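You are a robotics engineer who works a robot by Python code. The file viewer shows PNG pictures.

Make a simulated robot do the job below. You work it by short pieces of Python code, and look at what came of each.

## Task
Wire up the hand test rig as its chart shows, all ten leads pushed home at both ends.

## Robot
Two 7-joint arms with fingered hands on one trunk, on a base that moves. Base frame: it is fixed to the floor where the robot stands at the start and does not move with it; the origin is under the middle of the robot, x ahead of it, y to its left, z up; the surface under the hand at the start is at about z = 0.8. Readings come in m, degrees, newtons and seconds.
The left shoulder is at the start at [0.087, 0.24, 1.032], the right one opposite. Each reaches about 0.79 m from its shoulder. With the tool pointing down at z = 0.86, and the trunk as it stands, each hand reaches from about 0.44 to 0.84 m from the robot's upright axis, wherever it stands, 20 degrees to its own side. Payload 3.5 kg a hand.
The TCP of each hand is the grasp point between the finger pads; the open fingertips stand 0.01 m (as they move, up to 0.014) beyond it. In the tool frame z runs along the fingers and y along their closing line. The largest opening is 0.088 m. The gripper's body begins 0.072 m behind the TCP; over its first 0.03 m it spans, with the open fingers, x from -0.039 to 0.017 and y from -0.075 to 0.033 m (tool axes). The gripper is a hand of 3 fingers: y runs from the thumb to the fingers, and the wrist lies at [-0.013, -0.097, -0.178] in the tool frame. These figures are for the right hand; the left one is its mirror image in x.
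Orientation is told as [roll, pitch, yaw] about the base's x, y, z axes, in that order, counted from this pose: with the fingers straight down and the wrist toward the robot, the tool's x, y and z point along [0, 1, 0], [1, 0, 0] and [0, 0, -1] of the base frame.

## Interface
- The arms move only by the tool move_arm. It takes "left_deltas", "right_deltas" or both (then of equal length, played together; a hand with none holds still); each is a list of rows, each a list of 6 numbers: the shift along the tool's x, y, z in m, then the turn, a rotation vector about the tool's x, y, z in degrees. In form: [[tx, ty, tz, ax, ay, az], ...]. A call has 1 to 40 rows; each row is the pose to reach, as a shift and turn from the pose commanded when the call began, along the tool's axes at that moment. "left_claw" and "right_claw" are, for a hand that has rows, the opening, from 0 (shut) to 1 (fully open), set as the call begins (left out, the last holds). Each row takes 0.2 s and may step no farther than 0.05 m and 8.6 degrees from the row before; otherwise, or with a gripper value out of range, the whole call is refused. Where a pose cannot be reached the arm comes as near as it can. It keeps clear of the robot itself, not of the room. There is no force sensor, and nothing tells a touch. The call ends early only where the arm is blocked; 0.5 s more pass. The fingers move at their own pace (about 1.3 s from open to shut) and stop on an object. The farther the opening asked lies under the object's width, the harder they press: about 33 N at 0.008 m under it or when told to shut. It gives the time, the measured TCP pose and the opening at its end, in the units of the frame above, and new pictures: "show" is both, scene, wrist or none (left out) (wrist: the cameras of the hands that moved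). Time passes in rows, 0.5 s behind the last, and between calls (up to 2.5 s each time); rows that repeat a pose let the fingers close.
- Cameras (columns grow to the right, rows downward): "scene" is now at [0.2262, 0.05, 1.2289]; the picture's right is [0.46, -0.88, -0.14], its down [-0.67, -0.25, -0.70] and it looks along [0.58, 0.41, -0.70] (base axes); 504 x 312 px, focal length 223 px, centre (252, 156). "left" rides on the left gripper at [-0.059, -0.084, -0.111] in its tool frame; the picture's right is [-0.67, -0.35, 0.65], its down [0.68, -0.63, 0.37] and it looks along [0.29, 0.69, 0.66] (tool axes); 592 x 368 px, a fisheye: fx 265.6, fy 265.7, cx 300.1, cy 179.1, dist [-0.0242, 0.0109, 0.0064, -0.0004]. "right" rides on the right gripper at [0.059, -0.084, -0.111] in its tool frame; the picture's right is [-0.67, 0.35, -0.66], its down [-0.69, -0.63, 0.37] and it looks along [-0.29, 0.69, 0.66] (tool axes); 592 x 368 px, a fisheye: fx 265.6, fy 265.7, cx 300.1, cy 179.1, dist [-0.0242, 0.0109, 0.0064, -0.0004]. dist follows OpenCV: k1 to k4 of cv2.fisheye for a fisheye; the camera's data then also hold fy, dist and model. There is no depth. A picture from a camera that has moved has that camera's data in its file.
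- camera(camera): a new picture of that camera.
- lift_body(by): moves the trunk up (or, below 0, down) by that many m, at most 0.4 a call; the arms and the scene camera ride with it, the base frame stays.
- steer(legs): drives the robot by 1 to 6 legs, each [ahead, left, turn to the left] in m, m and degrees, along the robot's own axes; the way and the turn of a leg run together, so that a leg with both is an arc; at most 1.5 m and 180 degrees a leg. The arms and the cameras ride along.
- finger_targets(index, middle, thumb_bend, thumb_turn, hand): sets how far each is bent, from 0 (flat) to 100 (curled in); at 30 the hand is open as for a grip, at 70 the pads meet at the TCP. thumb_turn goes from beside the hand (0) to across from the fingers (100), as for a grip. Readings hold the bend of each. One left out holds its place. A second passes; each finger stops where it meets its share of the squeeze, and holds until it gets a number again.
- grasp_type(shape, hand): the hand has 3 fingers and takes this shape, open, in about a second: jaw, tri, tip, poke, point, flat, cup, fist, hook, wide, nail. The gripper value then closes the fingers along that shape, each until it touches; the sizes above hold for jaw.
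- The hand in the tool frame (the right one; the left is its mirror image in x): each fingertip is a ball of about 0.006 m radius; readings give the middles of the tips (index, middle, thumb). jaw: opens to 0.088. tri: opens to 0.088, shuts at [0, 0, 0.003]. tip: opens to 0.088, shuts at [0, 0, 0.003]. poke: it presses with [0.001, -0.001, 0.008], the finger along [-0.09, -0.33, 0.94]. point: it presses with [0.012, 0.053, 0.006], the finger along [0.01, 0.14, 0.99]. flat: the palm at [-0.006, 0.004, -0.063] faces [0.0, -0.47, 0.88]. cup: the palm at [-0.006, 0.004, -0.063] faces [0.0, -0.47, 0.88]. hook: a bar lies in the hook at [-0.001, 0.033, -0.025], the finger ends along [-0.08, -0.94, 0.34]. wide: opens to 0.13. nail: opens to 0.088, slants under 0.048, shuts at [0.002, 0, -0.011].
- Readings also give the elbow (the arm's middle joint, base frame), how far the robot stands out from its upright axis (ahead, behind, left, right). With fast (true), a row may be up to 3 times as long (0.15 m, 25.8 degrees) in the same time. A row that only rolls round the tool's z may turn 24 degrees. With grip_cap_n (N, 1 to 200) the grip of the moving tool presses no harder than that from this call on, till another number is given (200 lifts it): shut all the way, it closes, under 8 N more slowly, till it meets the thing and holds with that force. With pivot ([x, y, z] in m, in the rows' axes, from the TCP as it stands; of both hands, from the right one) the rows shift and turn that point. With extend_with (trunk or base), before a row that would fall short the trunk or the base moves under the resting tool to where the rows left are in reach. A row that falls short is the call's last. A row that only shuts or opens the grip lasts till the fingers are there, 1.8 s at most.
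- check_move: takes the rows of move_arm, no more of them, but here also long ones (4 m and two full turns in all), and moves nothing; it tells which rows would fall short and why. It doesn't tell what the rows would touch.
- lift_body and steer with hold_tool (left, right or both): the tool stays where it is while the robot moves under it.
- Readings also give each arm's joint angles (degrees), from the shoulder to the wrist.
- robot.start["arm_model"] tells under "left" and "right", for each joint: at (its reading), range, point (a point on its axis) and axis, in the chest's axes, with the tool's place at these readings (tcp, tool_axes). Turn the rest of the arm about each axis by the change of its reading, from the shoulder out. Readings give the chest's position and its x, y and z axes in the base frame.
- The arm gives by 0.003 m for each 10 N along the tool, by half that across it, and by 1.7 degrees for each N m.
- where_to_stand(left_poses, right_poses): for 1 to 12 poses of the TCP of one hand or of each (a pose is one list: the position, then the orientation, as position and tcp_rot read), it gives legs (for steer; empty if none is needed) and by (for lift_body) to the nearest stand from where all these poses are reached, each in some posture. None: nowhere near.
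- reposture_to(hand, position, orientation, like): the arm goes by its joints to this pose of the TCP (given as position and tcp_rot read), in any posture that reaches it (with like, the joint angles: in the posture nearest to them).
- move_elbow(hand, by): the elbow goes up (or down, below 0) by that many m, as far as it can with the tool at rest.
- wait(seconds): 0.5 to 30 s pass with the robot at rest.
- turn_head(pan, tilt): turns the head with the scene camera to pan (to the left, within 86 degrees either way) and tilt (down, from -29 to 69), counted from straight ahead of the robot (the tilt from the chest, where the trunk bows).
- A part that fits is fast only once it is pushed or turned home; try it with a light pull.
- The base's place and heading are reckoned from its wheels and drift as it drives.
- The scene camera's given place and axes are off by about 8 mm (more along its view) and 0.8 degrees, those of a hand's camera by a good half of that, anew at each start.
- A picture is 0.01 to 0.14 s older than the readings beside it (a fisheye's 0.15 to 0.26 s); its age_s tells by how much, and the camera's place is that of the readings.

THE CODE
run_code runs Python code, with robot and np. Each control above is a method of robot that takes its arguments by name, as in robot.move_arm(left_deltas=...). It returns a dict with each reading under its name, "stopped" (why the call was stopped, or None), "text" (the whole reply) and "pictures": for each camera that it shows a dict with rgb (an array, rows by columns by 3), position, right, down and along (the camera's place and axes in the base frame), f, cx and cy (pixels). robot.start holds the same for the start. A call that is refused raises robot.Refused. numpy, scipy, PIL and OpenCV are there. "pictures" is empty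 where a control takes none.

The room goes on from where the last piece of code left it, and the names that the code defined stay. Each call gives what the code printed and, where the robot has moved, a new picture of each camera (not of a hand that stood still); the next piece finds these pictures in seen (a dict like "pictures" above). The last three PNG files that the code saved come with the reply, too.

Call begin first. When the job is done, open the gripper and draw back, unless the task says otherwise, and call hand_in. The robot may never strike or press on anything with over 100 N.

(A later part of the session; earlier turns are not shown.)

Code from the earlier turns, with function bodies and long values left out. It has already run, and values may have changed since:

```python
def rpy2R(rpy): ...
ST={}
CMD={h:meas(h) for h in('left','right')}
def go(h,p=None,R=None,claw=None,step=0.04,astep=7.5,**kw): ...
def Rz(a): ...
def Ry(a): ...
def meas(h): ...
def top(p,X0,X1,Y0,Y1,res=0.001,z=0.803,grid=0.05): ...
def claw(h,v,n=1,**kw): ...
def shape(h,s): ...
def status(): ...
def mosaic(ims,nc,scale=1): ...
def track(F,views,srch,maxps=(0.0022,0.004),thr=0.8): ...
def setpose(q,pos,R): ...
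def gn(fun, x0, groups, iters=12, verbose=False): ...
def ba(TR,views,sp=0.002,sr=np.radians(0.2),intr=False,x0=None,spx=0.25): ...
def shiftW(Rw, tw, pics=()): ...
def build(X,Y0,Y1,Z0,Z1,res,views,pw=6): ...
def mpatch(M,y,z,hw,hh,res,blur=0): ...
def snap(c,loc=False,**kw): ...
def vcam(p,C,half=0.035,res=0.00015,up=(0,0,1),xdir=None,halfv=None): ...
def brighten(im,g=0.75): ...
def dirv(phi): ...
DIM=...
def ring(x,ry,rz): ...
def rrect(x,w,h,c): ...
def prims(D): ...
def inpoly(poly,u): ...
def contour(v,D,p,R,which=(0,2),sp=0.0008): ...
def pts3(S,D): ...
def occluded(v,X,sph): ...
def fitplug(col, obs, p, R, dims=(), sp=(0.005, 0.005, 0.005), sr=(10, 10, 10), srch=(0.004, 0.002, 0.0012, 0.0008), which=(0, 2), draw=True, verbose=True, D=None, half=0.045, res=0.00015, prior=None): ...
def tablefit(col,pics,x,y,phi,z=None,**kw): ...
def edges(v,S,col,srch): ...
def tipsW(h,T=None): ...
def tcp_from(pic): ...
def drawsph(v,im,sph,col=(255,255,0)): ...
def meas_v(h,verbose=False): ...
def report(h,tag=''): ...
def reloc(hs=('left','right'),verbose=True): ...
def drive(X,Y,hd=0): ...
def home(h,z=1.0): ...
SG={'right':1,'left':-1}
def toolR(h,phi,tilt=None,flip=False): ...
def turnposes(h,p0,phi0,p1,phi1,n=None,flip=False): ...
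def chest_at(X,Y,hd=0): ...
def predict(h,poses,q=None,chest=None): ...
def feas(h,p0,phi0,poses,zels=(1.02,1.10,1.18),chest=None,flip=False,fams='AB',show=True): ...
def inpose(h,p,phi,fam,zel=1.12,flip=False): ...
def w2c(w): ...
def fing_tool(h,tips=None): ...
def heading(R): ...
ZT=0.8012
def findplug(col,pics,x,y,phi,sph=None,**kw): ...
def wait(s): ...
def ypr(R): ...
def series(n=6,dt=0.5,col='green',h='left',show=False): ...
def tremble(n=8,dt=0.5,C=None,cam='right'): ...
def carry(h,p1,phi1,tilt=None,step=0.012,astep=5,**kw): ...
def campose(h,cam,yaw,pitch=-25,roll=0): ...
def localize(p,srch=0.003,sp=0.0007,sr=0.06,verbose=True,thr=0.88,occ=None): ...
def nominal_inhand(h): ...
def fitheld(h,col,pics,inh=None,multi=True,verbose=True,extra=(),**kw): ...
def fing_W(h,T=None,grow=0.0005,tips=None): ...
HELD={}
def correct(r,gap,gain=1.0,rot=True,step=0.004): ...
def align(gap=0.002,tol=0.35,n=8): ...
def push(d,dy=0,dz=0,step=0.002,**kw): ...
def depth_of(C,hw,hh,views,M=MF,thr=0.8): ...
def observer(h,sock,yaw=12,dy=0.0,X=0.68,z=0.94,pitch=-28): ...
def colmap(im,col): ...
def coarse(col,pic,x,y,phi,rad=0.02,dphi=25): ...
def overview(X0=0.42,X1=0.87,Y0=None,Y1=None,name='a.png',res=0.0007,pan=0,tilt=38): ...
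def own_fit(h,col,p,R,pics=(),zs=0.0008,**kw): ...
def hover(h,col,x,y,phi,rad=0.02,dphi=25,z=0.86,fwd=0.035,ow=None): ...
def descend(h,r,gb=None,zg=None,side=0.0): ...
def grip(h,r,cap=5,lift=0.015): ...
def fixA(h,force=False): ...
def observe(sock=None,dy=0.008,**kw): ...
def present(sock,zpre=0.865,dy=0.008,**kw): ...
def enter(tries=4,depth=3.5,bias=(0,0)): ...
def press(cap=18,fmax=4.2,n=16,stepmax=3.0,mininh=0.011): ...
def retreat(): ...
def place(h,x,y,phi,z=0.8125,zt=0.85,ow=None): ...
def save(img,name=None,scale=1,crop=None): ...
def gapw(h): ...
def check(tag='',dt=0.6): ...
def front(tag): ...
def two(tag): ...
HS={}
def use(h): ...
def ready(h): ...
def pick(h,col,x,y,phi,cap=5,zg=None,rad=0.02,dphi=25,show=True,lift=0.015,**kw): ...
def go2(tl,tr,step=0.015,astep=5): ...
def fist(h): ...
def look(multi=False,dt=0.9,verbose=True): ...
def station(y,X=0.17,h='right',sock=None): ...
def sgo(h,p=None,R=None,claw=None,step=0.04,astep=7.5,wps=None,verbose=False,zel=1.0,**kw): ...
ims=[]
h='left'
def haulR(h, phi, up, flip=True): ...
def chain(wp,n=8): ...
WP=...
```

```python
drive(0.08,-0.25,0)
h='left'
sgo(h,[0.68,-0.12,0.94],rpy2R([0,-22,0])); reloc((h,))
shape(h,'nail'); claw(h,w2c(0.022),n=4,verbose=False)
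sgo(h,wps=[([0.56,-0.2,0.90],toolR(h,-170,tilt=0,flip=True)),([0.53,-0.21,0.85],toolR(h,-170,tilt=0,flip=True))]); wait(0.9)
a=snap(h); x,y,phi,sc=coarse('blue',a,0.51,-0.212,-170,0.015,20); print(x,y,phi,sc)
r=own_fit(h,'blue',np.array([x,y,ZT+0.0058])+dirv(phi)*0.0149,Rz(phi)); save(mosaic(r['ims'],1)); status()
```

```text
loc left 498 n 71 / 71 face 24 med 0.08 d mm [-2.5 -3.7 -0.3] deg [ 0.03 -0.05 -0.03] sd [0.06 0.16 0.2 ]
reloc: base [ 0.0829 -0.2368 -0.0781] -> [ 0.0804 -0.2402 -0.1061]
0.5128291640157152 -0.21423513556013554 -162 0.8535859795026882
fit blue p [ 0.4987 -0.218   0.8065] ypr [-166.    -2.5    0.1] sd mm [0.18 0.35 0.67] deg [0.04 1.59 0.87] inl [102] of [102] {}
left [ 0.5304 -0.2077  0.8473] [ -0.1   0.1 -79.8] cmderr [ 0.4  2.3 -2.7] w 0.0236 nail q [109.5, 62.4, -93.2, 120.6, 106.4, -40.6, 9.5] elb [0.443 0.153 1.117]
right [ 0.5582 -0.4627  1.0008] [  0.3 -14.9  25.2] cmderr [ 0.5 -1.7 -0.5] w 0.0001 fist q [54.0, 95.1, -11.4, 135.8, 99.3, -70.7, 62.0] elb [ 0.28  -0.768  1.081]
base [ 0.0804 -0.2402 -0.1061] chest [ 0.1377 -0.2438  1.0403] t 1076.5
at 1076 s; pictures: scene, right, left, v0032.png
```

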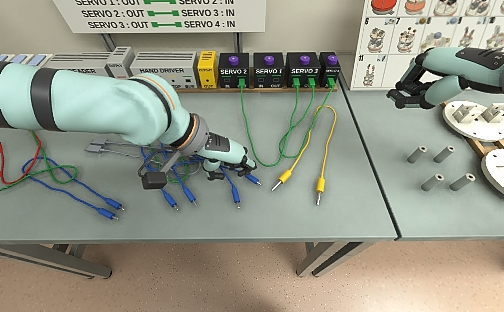

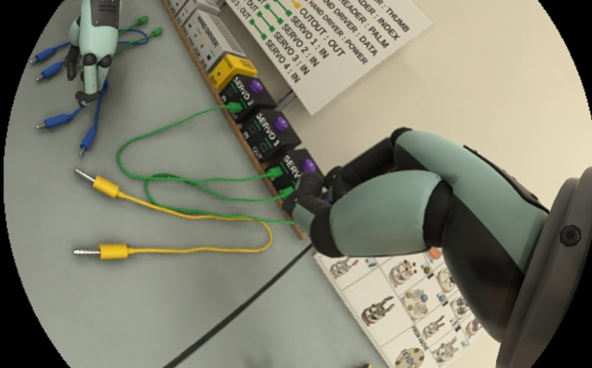

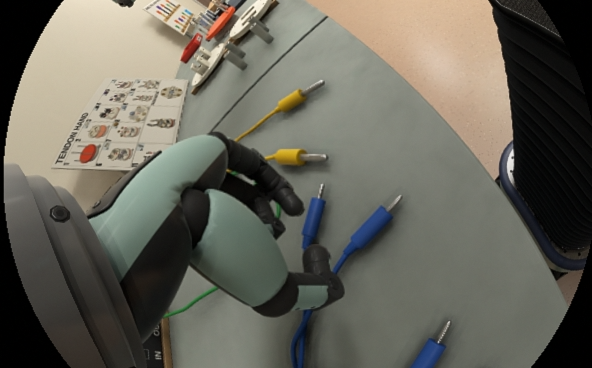

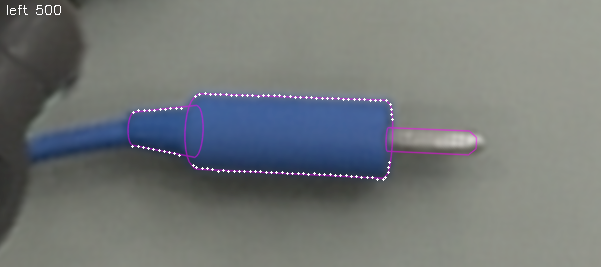

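```python
def tipmid(h):
    T=np.array(ST[h+'_fingertips']); return (T[0]+T[2])/2
phi=heading(r['R']); R=toolR(h,phi,tilt=0,flip=True)
c=r['p']-dirv(phi)*0.015; m=np.array([-0.0015,-0.0007,0])
gp=c-R@m; gp[2]=0.812
sgo(h,gp,R,step=0.012); wait(0.8)
r2=own_fit(h,'blue',r['p'],r['R'],srch=(0.003,0.0015,0.001))
d=r2['p']-dirv(phi)*0.015-R@m-r2['T'][0]; d[2]=0; print(d*1e3)
gp=CMD[h][0]+0.8*d
for z in (0.803,0.799,0.797,0.795):
    go(h,[gp[0],gp[1],z],None,step=0.004,verbose=False); wait(0.5); print(z,meas(h)[0],ST[h+'_fingertips'])
    if meas(h)[0][2]-z>0.0012: break
save(mosaic(r2['ims']+[brighten(snap(h)['rgb'])],2))
```

```text
fit blue p [ 0.4993 -0.219   0.8068] ypr [-165.4    0.     0.1] sd mm [0.31 0.41 0.66] deg [0.02 1.68 1.26] inl [67] of [68] {}
[ 0.1502 -1.5475  0.    ]
0.803 [ 0.516  -0.2161  0.8014] [[-0.0021, 0.0182, -0.0099], [0.0067, -0.003, -0.0401], [-0.0006, -0.0174, -0.012]]
0.799 [ 0.515  -0.2155  0.7969] [[-0.0021, 0.0182, -0.0099], [0.0067, -0.003, -0.0401], [-0.0006, -0.0174, -0.012]]
0.797 [ 0.5151 -0.2154  0.7968] [[-0.0021, 0.0182, -0.0099], [0.0067, -0.003, -0.0401], [-0.0006, -0.0174, -0.012]]
0.795 [ 0.5147 -0.2152  0.7947] [[-0.0017, 0.0181, -0.0104], [0.0067, -0.003, -0.0401], [-0.0006, -0.0174, -0.012]]
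at 1083 s; pictures: scene, left, v0033.png
```

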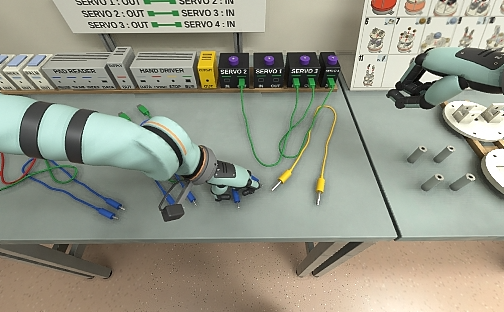

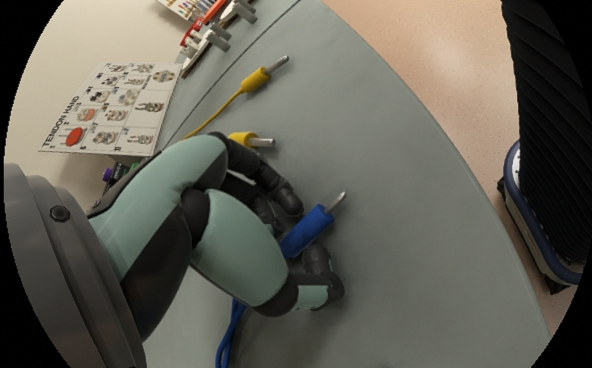

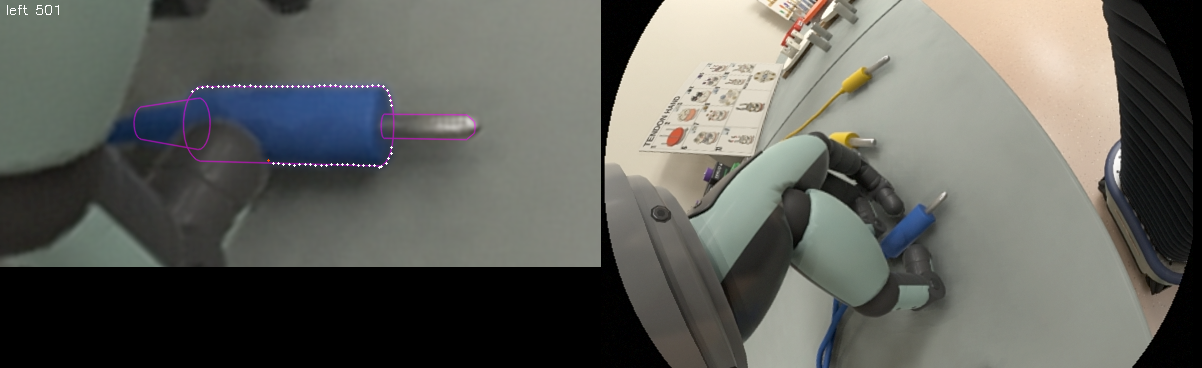

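```python
go(h,CMD[h][0]-[0,0,0.0015],None,step=0.004,verbose=False); wait(0.5); print(meas(h)[0],ST[h+'_fingertips'])
claw(h,0,n=6,grip_cap_n=5,verbose=False); wait(0.5); print('closed',ST[h+'_gripper_width'],ST[h+'_fingertips']); T=meas(h)
go(h,CMD[h][0]+[0,0,0.024],None,step=0.008,verbose=False); wait(0.8)
inh=(T[1].T@(r2['p']-T[0]),T[1].T@r2['R']); ims=[]
for k in range(3):
    a=snap(h); f=fitheld(h,'blue',[a],inh,multi=(k==0),verbose=False); inh=f['inh']
    print('w',ST[h+'_gripper_width'],ST[h+'_fingertips'],'centre',((inh[0]-inh[1][:,0]*0.015)*1e3).round(1),ypr(f['R']).round(1),f['ninl'],f['n']); ims+=f['ims']; wait(3)
save(mosaic(ims+[brighten(a['rgb'])],2))
```

```text
[ 0.5148 -0.2149  0.7947] [[-0.0017, 0.0181, -0.0104], [0.0067, -0.003, -0.0401], [-0.0006, -0.0174, -0.012]]
closed 0.0094 [[-0.0028, 0.0088, -0.0111], [0.007, -0.0018, -0.0478], [-0.0021, -0.0121, -0.0116]]
w 0.008 [[-0.0028, 0.0088, -0.0111], [0.007, -0.0018, -0.0478], [-0.0021, -0.0121, -0.0116]] centre [ -2.9  -1.7 -13.6] [-164.     1.     0.2] [56] [56]
w 0.008 [[-0.0028, 0.0088, -0.0111], [0.007, -0.0018, -0.0478], [-0.0021, -0.0121, -0.0116]] centre [ -3.   -1.8 -13.8] [-163.7    1.3    0.2] [56] [56]
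w 0.0079 [[-0.0028, 0.0088, -0.0111], [0.007, -0.0018, -0.0478], [-0.0029, -0.0125, -0.0117]] centre [ -3.4  -2.1 -14. ] [-162.4    0.6    0.2] [56] [56]
at 1097 s; pictures: scene, left, v0034.png
```

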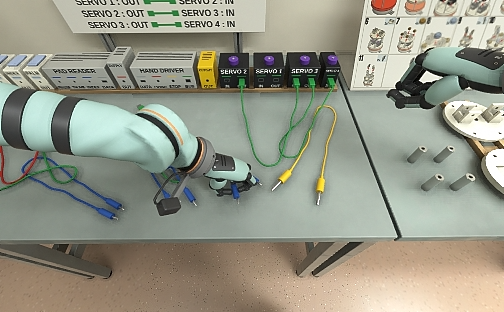

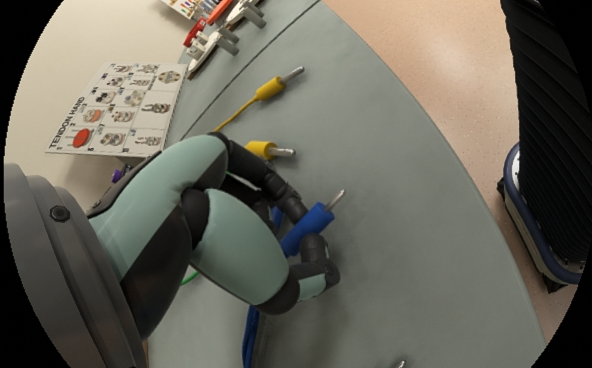

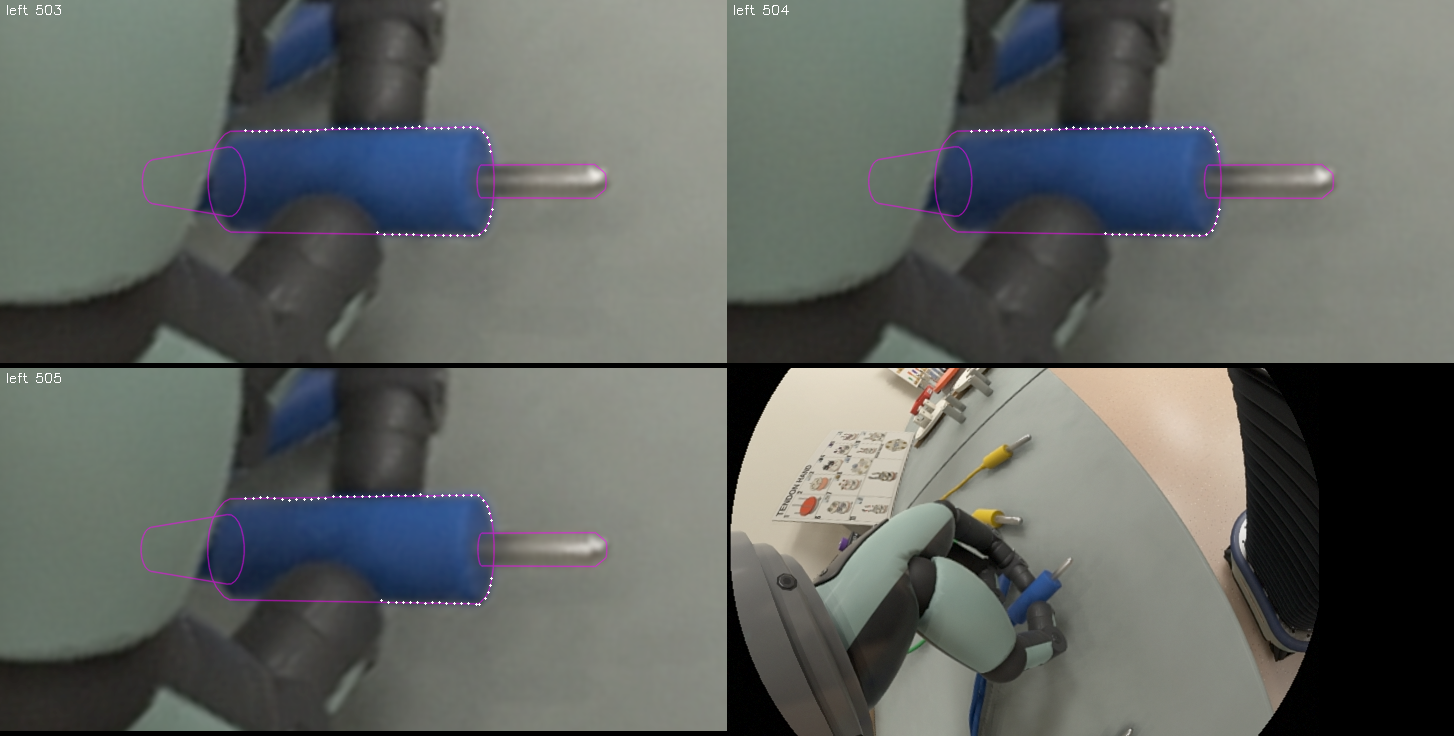

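```python
claw(h,0,n=1,grip_cap_n=4,verbose=False)
sgo('right',[0.60,-0.38,0.97],rpy2R([0,-25,60]))
def haul(h,wp,flip=True,step=0.015):
    sgo(h,wps=[(np.array(w[:3]),haulR(h,w[3],w[4],flip)) for w in wp],step=step,astep=5)
    wait(0.6); print('w',ST[h+'_gripper_width'],ST[h+'_fingertips'],ST[h+'_joint angles'])
haul(h,[(0.54,-0.21,0.86,-130,10),(0.58,-0.17,0.97,-100,40)])
```

```text
w 0.0076 [[-0.0028, 0.0088, -0.0111], [0.0071, -0.0038, -0.0458], [-0.0021, -0.0117, -0.0121]] [107.6, 81.6, -83.9, 127.7, 85.6, -37.4, 97.7]
at 1106 s; pictures: scene, right, left
```

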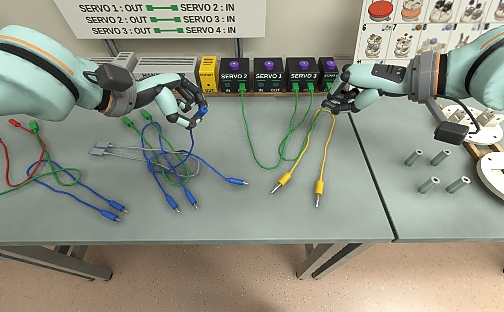

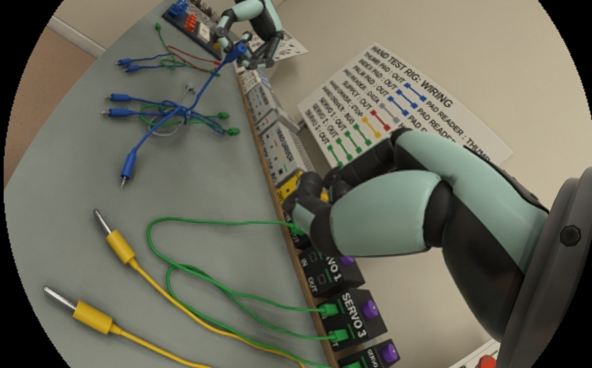

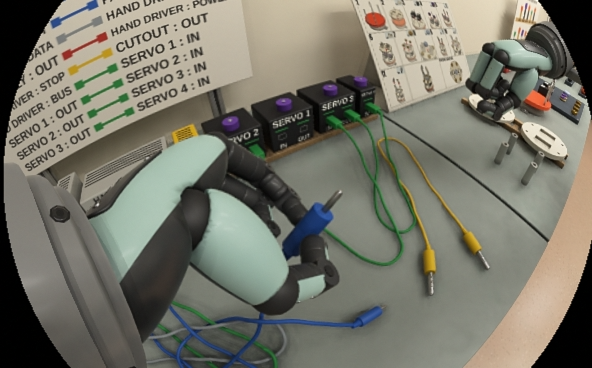

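```python
def pileviews(C=(0.6,-0.07,0.84),half=0.17):
    s=snap('scene'); b=snap('right')
    return [brighten(vcam(s,C,half,0.0006,xdir=(0,-1,0))['rgb']),brighten(vcam(b,C,half,0.0006)['rgb'])]
ims=[]
haul(h,[(0.59,-0.15,1.04,-95,55)]); ims+=pileviews()
haul(h,[(0.60,-0.14,1.11,-90,65)]); ims+=pileviews()
save(mosaic(ims,2))
```

```text
w 0.0076 [[-0.0028, 0.0088, -0.0111], [0.0071, -0.0038, -0.0458], [-0.0021, -0.0117, -0.0121]] [106.9, 89.2, -78.9, 125.6, 98.3, -27.5, 91.0]
w 0.0076 [[-0.0028, 0.0088, -0.0111], [0.0071, -0.0038, -0.0458], [-0.0021, -0.0117, -0.0121]] [109.7, 92.2, -74.6, 123.6, 103.5, -26.2, 96.8]
at 1111 s; pictures: scene, left, v0035.png
```

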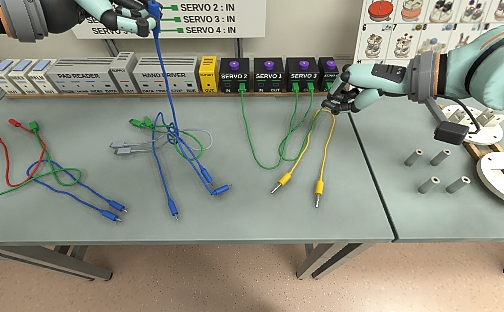

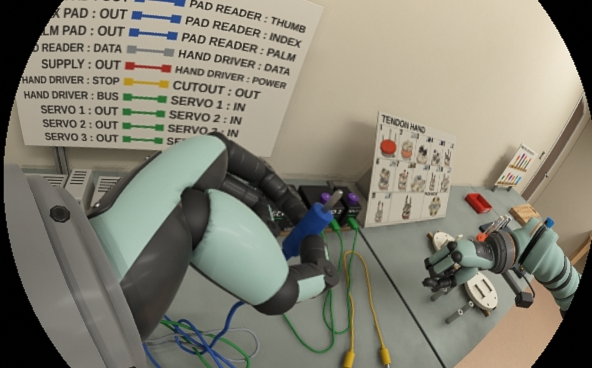

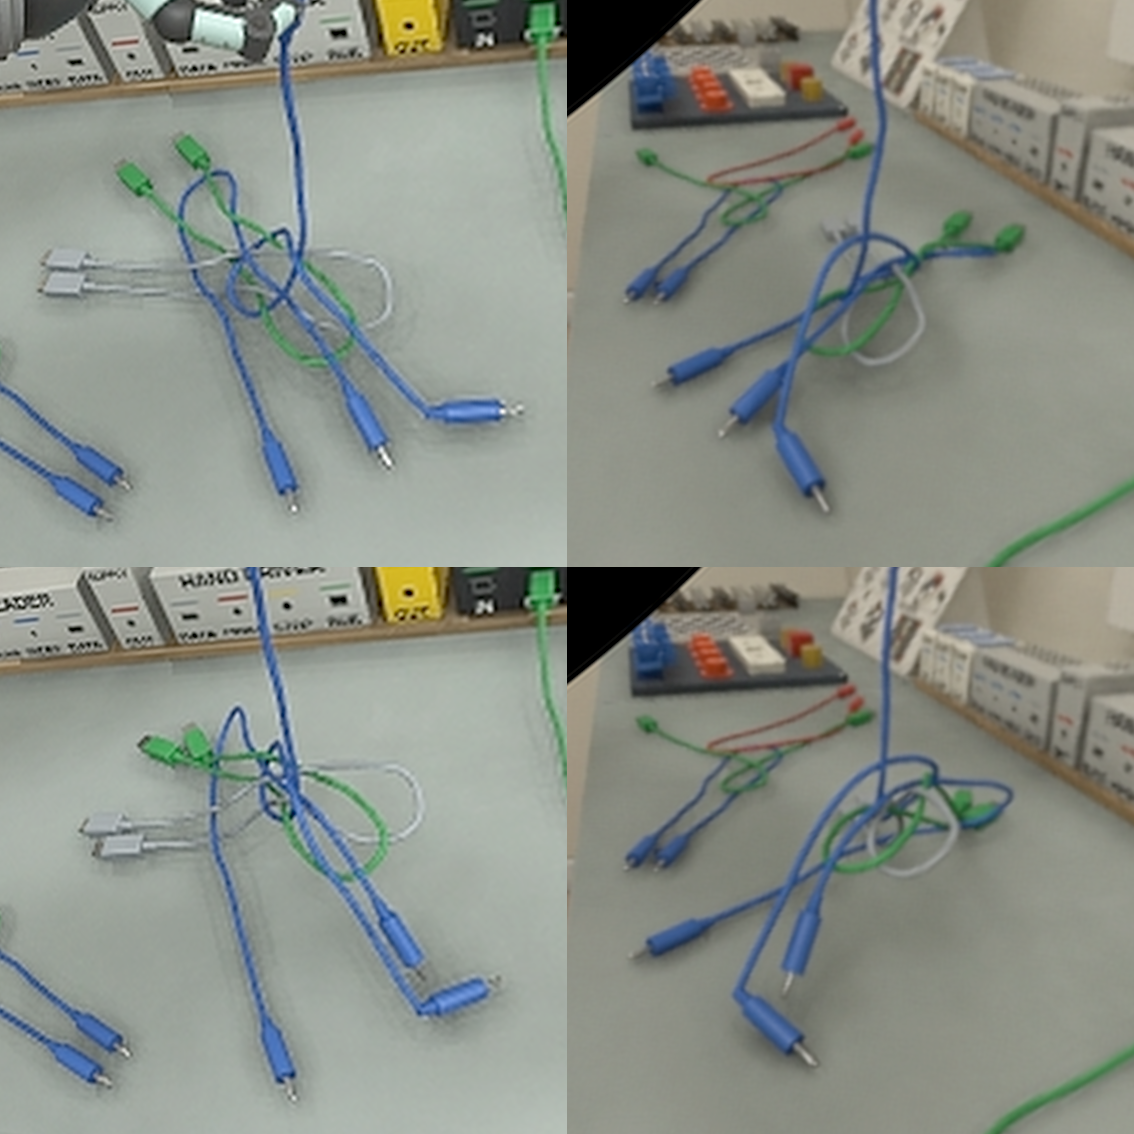

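```python
haul(h,[(0.595,-0.15,1.04,-95,55),(0.59,-0.16,0.98,-100,45)],step=0.01); ims=pileviews()
save(mosaic(ims,2))
```

```text
w 0.0076 [[-0.0028, 0.0088, -0.0111], [0.0071, -0.0038, -0.0458], [-0.0021, -0.0117, -0.0121]] [108.8, 84.4, -84.6, 125.6, 92.7, -31.3, 89.0]
at 1115 s; pictures: scene, left, v0036.png
```

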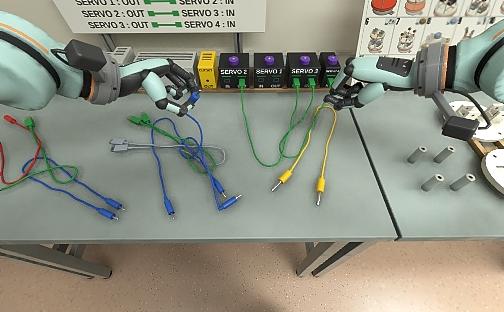

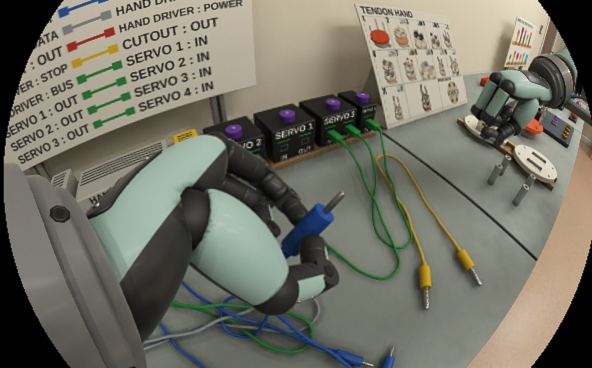

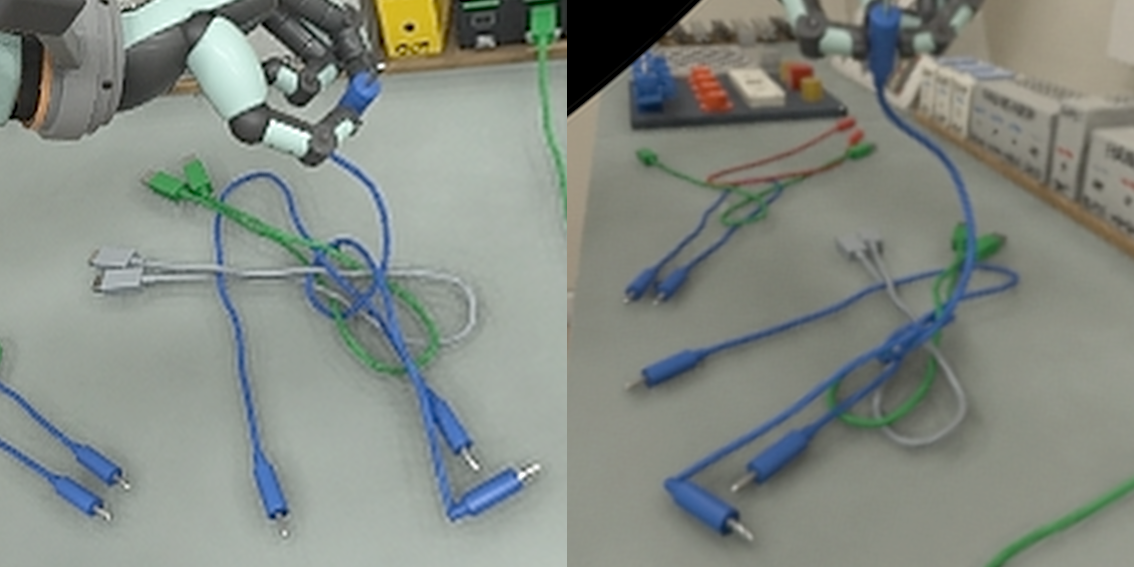

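```python
haul(h,[(0.62,-0.18,0.96,-100,10)],step=0.01)
a=snap('left')
p_,R_=campose('right',[0.50,-0.22,0.95],50,-5); print(p_)
sgo('right',wps=[([0.56,-0.33,0.93],rpy2R([0,-15,55])),(p_+[0,-0.03,0],R_)]); wait(0.8); b=snap('right'); status()
save(mosaic([brighten(top(q,0.46,0.76,-0.26,0.10,0.0005,z=0.806)) for q in(a,b)],2))
```

```text
w 0.0076 [[-0.0028, 0.0088, -0.0111], [0.0071, -0.0038, -0.0458], [-0.0021, -0.0117, -0.0121]] [124.3, 64.8, -91.8, 116.8, 95.0, -68.1, 99.8]
[ 0.601  -0.1907  0.8536]
left [ 0.6197 -0.1785  0.9585] [-10.1  -0.2  -9.6] cmderr [-0.3  1.5 -1.5] w 0.0076 nail q [123.6, 64.5, -92.0, 116.7, 94.2, -67.7, 99.9] elb [0.421 0.147 1.181]
right [ 0.6014 -0.2227  0.8514] [-0.  -4.9 50.1] cmderr [ 0.4 -2.  -2.2] w 0.0001 fist q [98.9, 49.9, -79.2, 112.0, 75.9, -57.4, 61.3] elb [ 0.473 -0.594  1.064]
base [ 0.0804 -0.2402 -0.1061] chest [ 0.1368 -0.2415  1.045 ] t 1123.2
at 1123 s; pictures: scene, right, left, v0037.png
```

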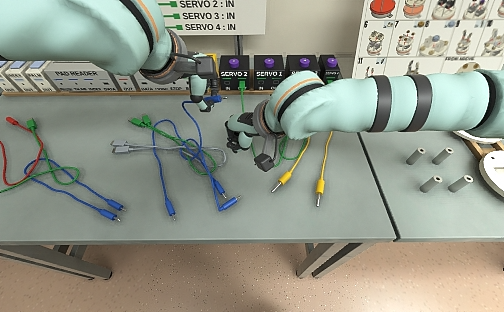

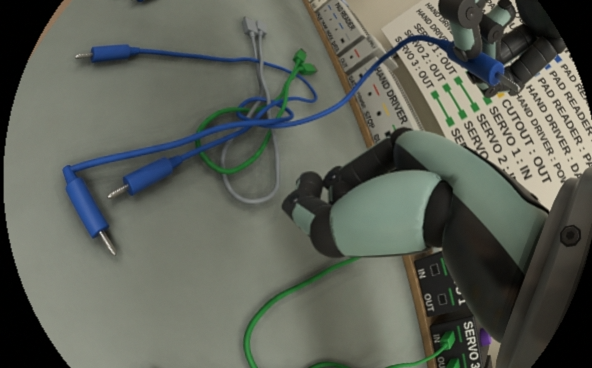

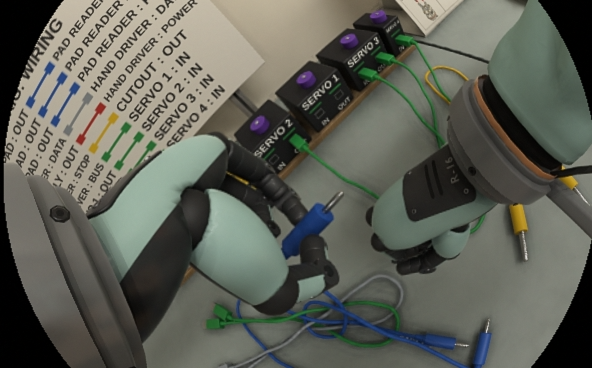

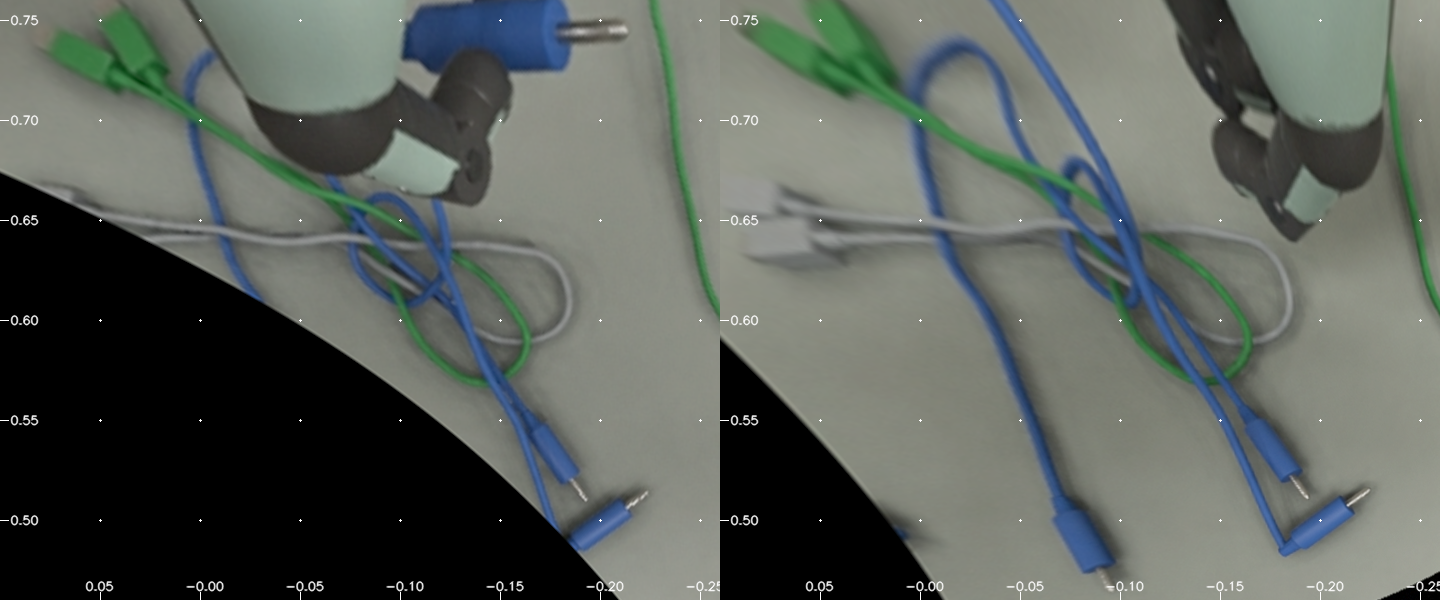

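```python
sgo('right',wps=[([0.58,-0.33,0.93],rpy2R([0,-15,45])),home('right')])
haul(h,[(0.64,-0.24,0.88,-85,0),(0.665,-0.275,0.83,-75,0)],step=0.012)
a=snap('left'); save(brighten(top(a,0.5,0.8,-0.40,-0.05,0.0005,z=0.806)))
```

```text
w 0.0076 [[-0.0028, 0.0088, -0.0111], [0.0071, -0.0038, -0.0458], [-0.0021, -0.0117, -0.0121]] [120.6, 26.0, -103.6, 87.3, 94.2, -84.8, 133.9]
at 1131 s; pictures: scene, right, left, v0038.png
```

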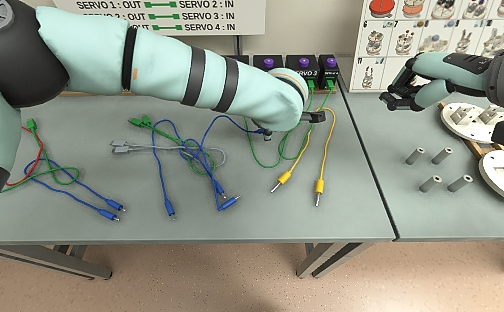

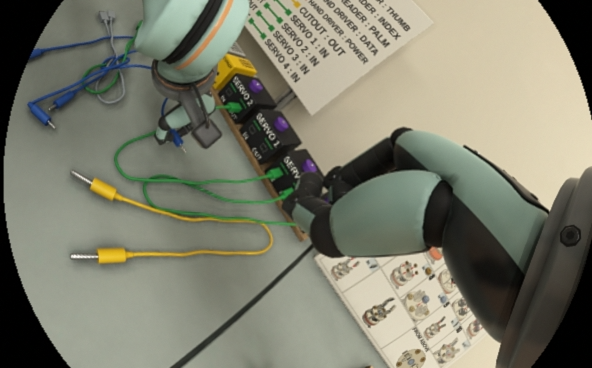

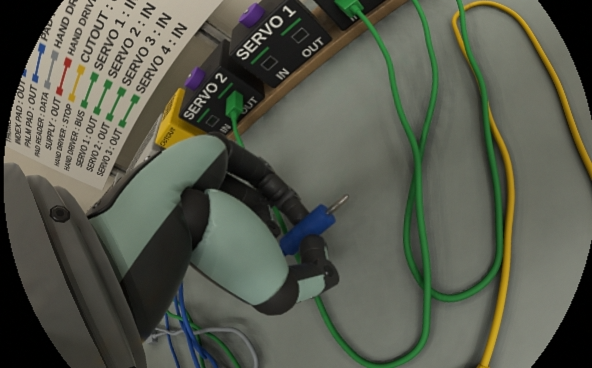

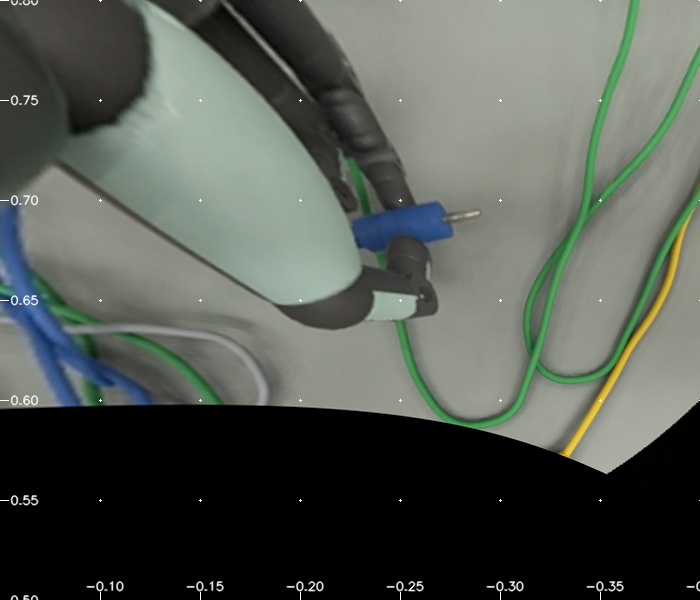

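```python
def nailput(h,x,y,phi,flip,z=0.7985,ow=0.024):
    R=haulR(h,phi,0,flip)
    sgo(h,[x,y,0.82],R,step=0.012,astep=5); go(h,[x,y,z],None,step=0.006,verbose=False); wait(0.4)
    claw(h,w2c(ow),n=4,verbose=False); wait(0.6)
    go(h,[x,y,0.84],None,step=0.012,verbose=False)
nailput('left',0.665,-0.285,-85,True)
fist('left')
PP=[]
for cam,yw,pt in (([0.56,-0.10,0.935],-60,-5),([0.60,-0.02,0.935],-100,-5)):
    p_,R_=campose('left',cam,yw,pt); print(p_)
    sgo('left',p_+[0,0,0.02],R_); sgo('left',p_,R_); wait(0.9); PP.append(snap('left'))
save(mosaic([brighten(top(q,0.55,0.73,-0.21,-0.01,0.00028,z=0.808)) for q in PP],2))
```

```text
[ 0.6512 -0.1458  0.83  ]
[ 0.6405 -0.1137  0.83  ]
at 1148 s; pictures: scene, left, v0039.png
```

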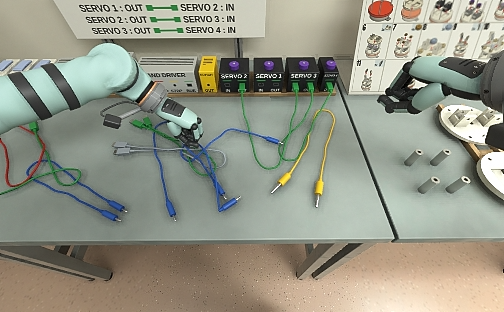

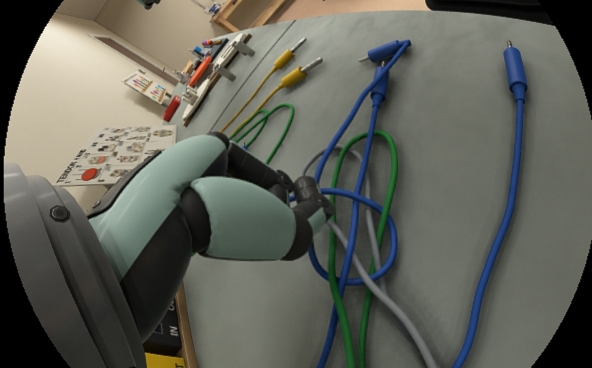

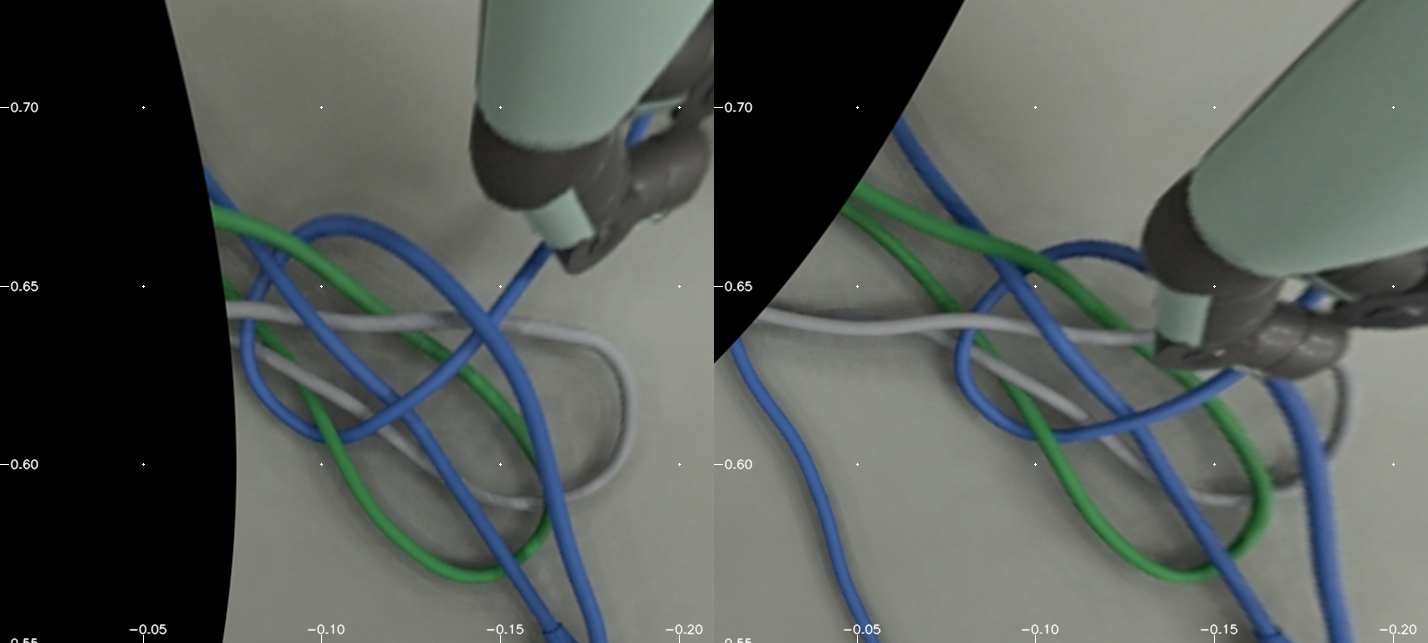

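```python
sgo('left',wps=[(CMD['left'][0]+[0,0,0.06],None),home('left')])
def nailR(h,phi,flip=False): return toolR(h,phi,tilt=0,flip=flip)
def nailhover(h,col,x,y,phi,flip=False,rad=0.015,dphi=25,z=0.85,ow=None,fwd=0.025):
    D=DIM[col]
    if ST[h+'_shape']!='nail': shape(h,'nail')
    R=nailR(h,phi,flip); p=np.array([x,y,z])+dirv(phi)*fwd*(-1 if flip else 1)
    sgo(h,p,R,claw=w2c(ow or D['W']+0.009)); wait(0.9)
    a=snap(h); x,y,phi,sc=coarse(col,a,x,y,phi,rad,dphi)
    r=own_fit(h,col,np.array([x,y,ZT+D['H']/2])+dirv(phi)*D['L']/2,Rz(phi),zs=0.0015); r['flip']=flip; print('score',round(sc,2)); return r
h='right'; sgo(h,[0.54,-0.28,0.93],nailR(h,-55))
r=nailhover(h,'blue',0.50,-0.20,-55)
save(mosaic(r['ims']+[brighten(top(r['pic'],0.45,0.58,-0.27,-0.13,0.0003,z=0.806))],2))
```

```text
fit blue p [ 0.5076 -0.2141  0.8069] ypr [-53.9   0.4  -0. ] sd mm [0.38 0.17 0.72] deg [0.04 2.15 1.08] inl [107] of [108] {}
score 0.72
at 1156 s; pictures: scene, right, left, v0040.png
```

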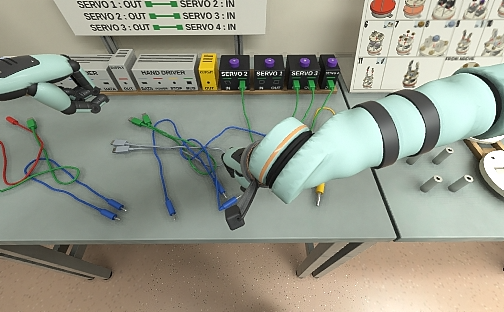

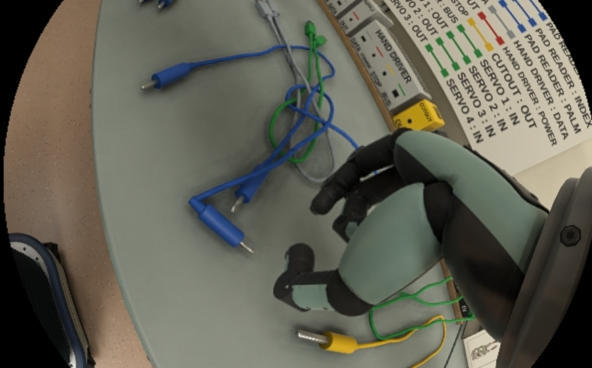

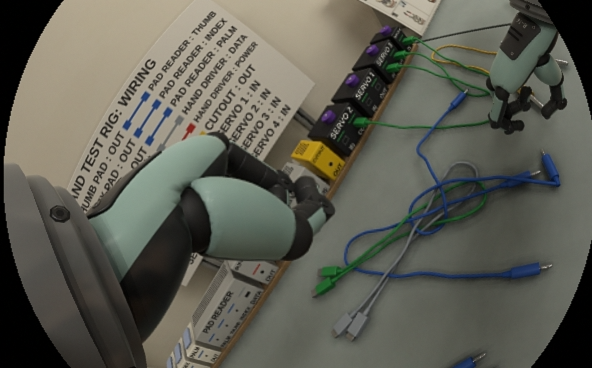

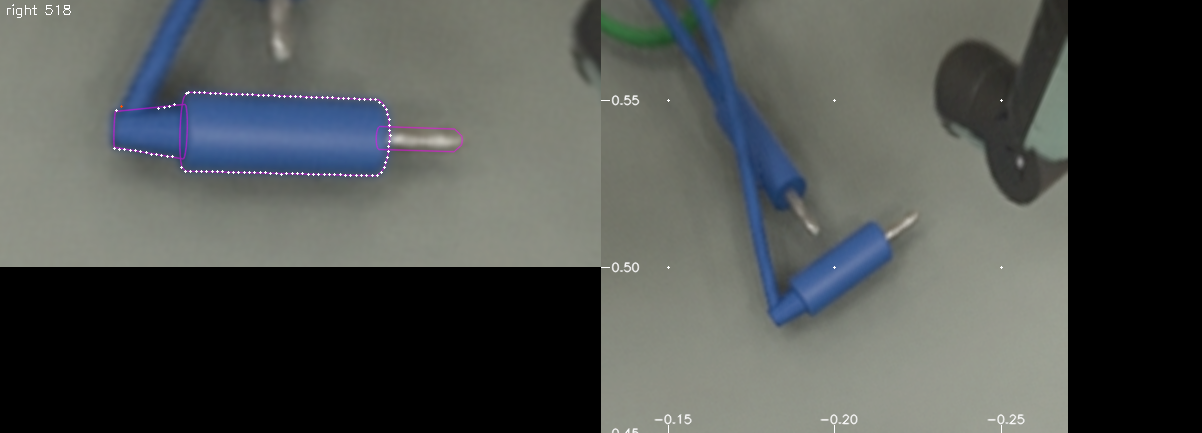

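```python
NZ={'left':0.7940,'right':0.7940}
def nailmid(h): return np.array([0.0018*SG[h],-0.0007,0])
def naildown(h,r,gb=0.015,land=None,side=0.0,z=None):
    phi=heading(r['R']); R=nailR(h,phi,r['flip']); m=nailmid(h); land=land or gb; z=z or NZ[h]
    gp=r['p']-dirv(phi)*land+dirv(phi+90)*side-R@m; gp[2]=0.813
    sgo(h,gp,R,step=0.012); wait(0.8)
    r2=own_fit(h,r['col'],r['p'],r['R'],srch=(0.003,0.0015,0.001)); r2['flip']=r['flip']
    d=r2['p']-dirv(phi)*land+dirv(phi+90)*side-R@m-r2['T'][0]; d[2]=0; print('xy err',(d*1e3).round(1))
    if np.linalg.norm(d)>0.004 or r2['ninl'][0]<25: print('doubtful fit'); d*=0
    gp=CMD[h][0]+0.8*d
    if land!=gb:
        go(h,[gp[0],gp[1],z+0.004],None,step=0.004,verbose=False); gp=gp-dirv(phi)*(gb-land)
        go(h,[gp[0],gp[1],z+0.004],None,step=0.003,verbose=False)
    go(h,[gp[0],gp[1],z],None,step=0.004,verbose=False); wait(0.5); print('down',meas(h)[0],ST[h+'_fingertips'])
    return r2
def nailgrip(h,r2,cap=4,lift=0.02):
    col=r2['col']; claw(h,0,n=6,grip_cap_n=cap,verbose=False); wait(0.5); T=meas(h)
    go(h,CMD[h][0]+[0,0,lift],None,step=0.008,verbose=False); wait(0.8)
    inh=(T[1].T@(r2['p']-T[0]),T[1].T@r2['R'])
    a=snap(h); f=fitheld(h,col,[a],inh,multi=True,verbose=False); inh=f['inh']
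    HELD.clear(); HELD.update(h=h,col=col,inh=inh); HS[h]=dict(HELD)
    print('w',ST[h+'_gripper_width'],ST[h+'_fingertips'],'centre',((inh[0]-inh[1][:,0]*0.015)*1e3).round(1),ypr(f['R']).round(1),f['ninl'],f['n'])
    if ST[h+'_gripper_width']<0.004: raise RuntimeError('empty')
    return f
r2=naildown(h,r,gb=0.015,land=0.005)
a=snap(h)
f=nailgrip(h,r2); save(mosaic(r2['ims']+f['ims']+[brighten(a['rgb'])],2))
```

```text
fit blue p [ 0.5082 -0.2146  0.8076] ypr [-52.6   2.    0. ] sd mm [0.37 0.19 0.44] deg [0.01 1.83 1.34] inl [94] of [95] {}
xy err [-0.5  1.6  0. ]
down [ 0.5018 -0.2018  0.7954] [[0.0019, 0.0172, -0.0107], [-0.0084, -0.0028, -0.0396], [0.002, -0.0176, -0.0125]]
w 0.0077 [[0.0034, 0.0081, -0.0107], [-0.0079, -0.0028, -0.0445], [0.001, -0.0124, -0.0113]] centre [  2.8  -2.6 -12.6] [-49.4   1.8  -0. ] [63] [63]
at 1167 s; pictures: scene, right, v0041.png
```

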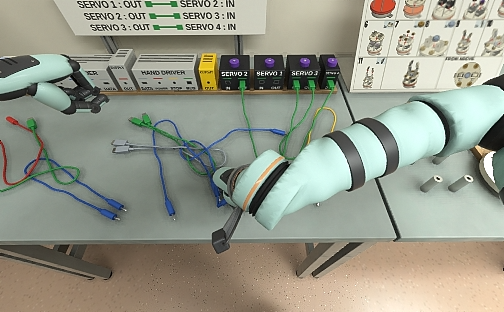

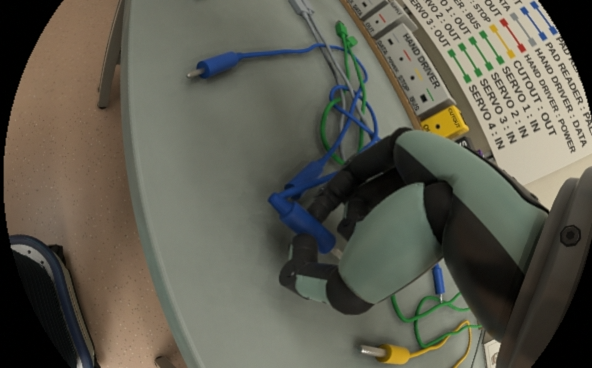

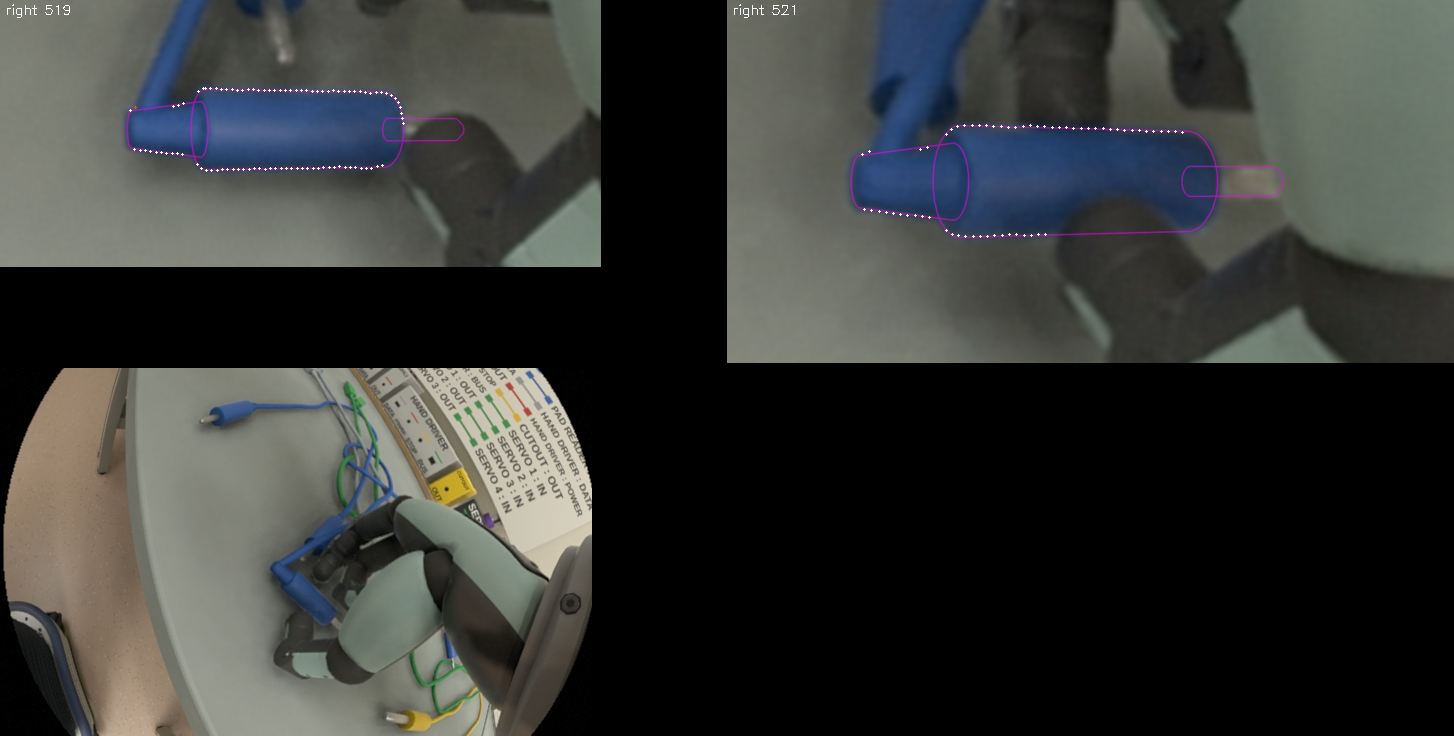

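```python
haul('right',[(0.51,-0.23,0.86,-60,0),(0.58,-0.28,0.89,-70,0),(0.67,-0.29,0.89,-75,0),(0.735,-0.29,0.85,-75,0)],flip=False,step=0.012)
nailput('right',0.735,-0.29,-75,False); HELD.clear()
sgo('right',*home('right')); s=overview(Y0=-0.45,Y1=0.2,res=0.0006,pan=0)
```

```text
w 0.0077 [[0.0034, 0.0081, -0.0107], [-0.0079, -0.0028, -0.0445], [0.001, -0.0124, -0.0113]] [100.2, 44.3, -79.3, 85.4, 81.1, -70.3, 76.9]
at 1184 s; pictures: scene, right, v0042.png
```

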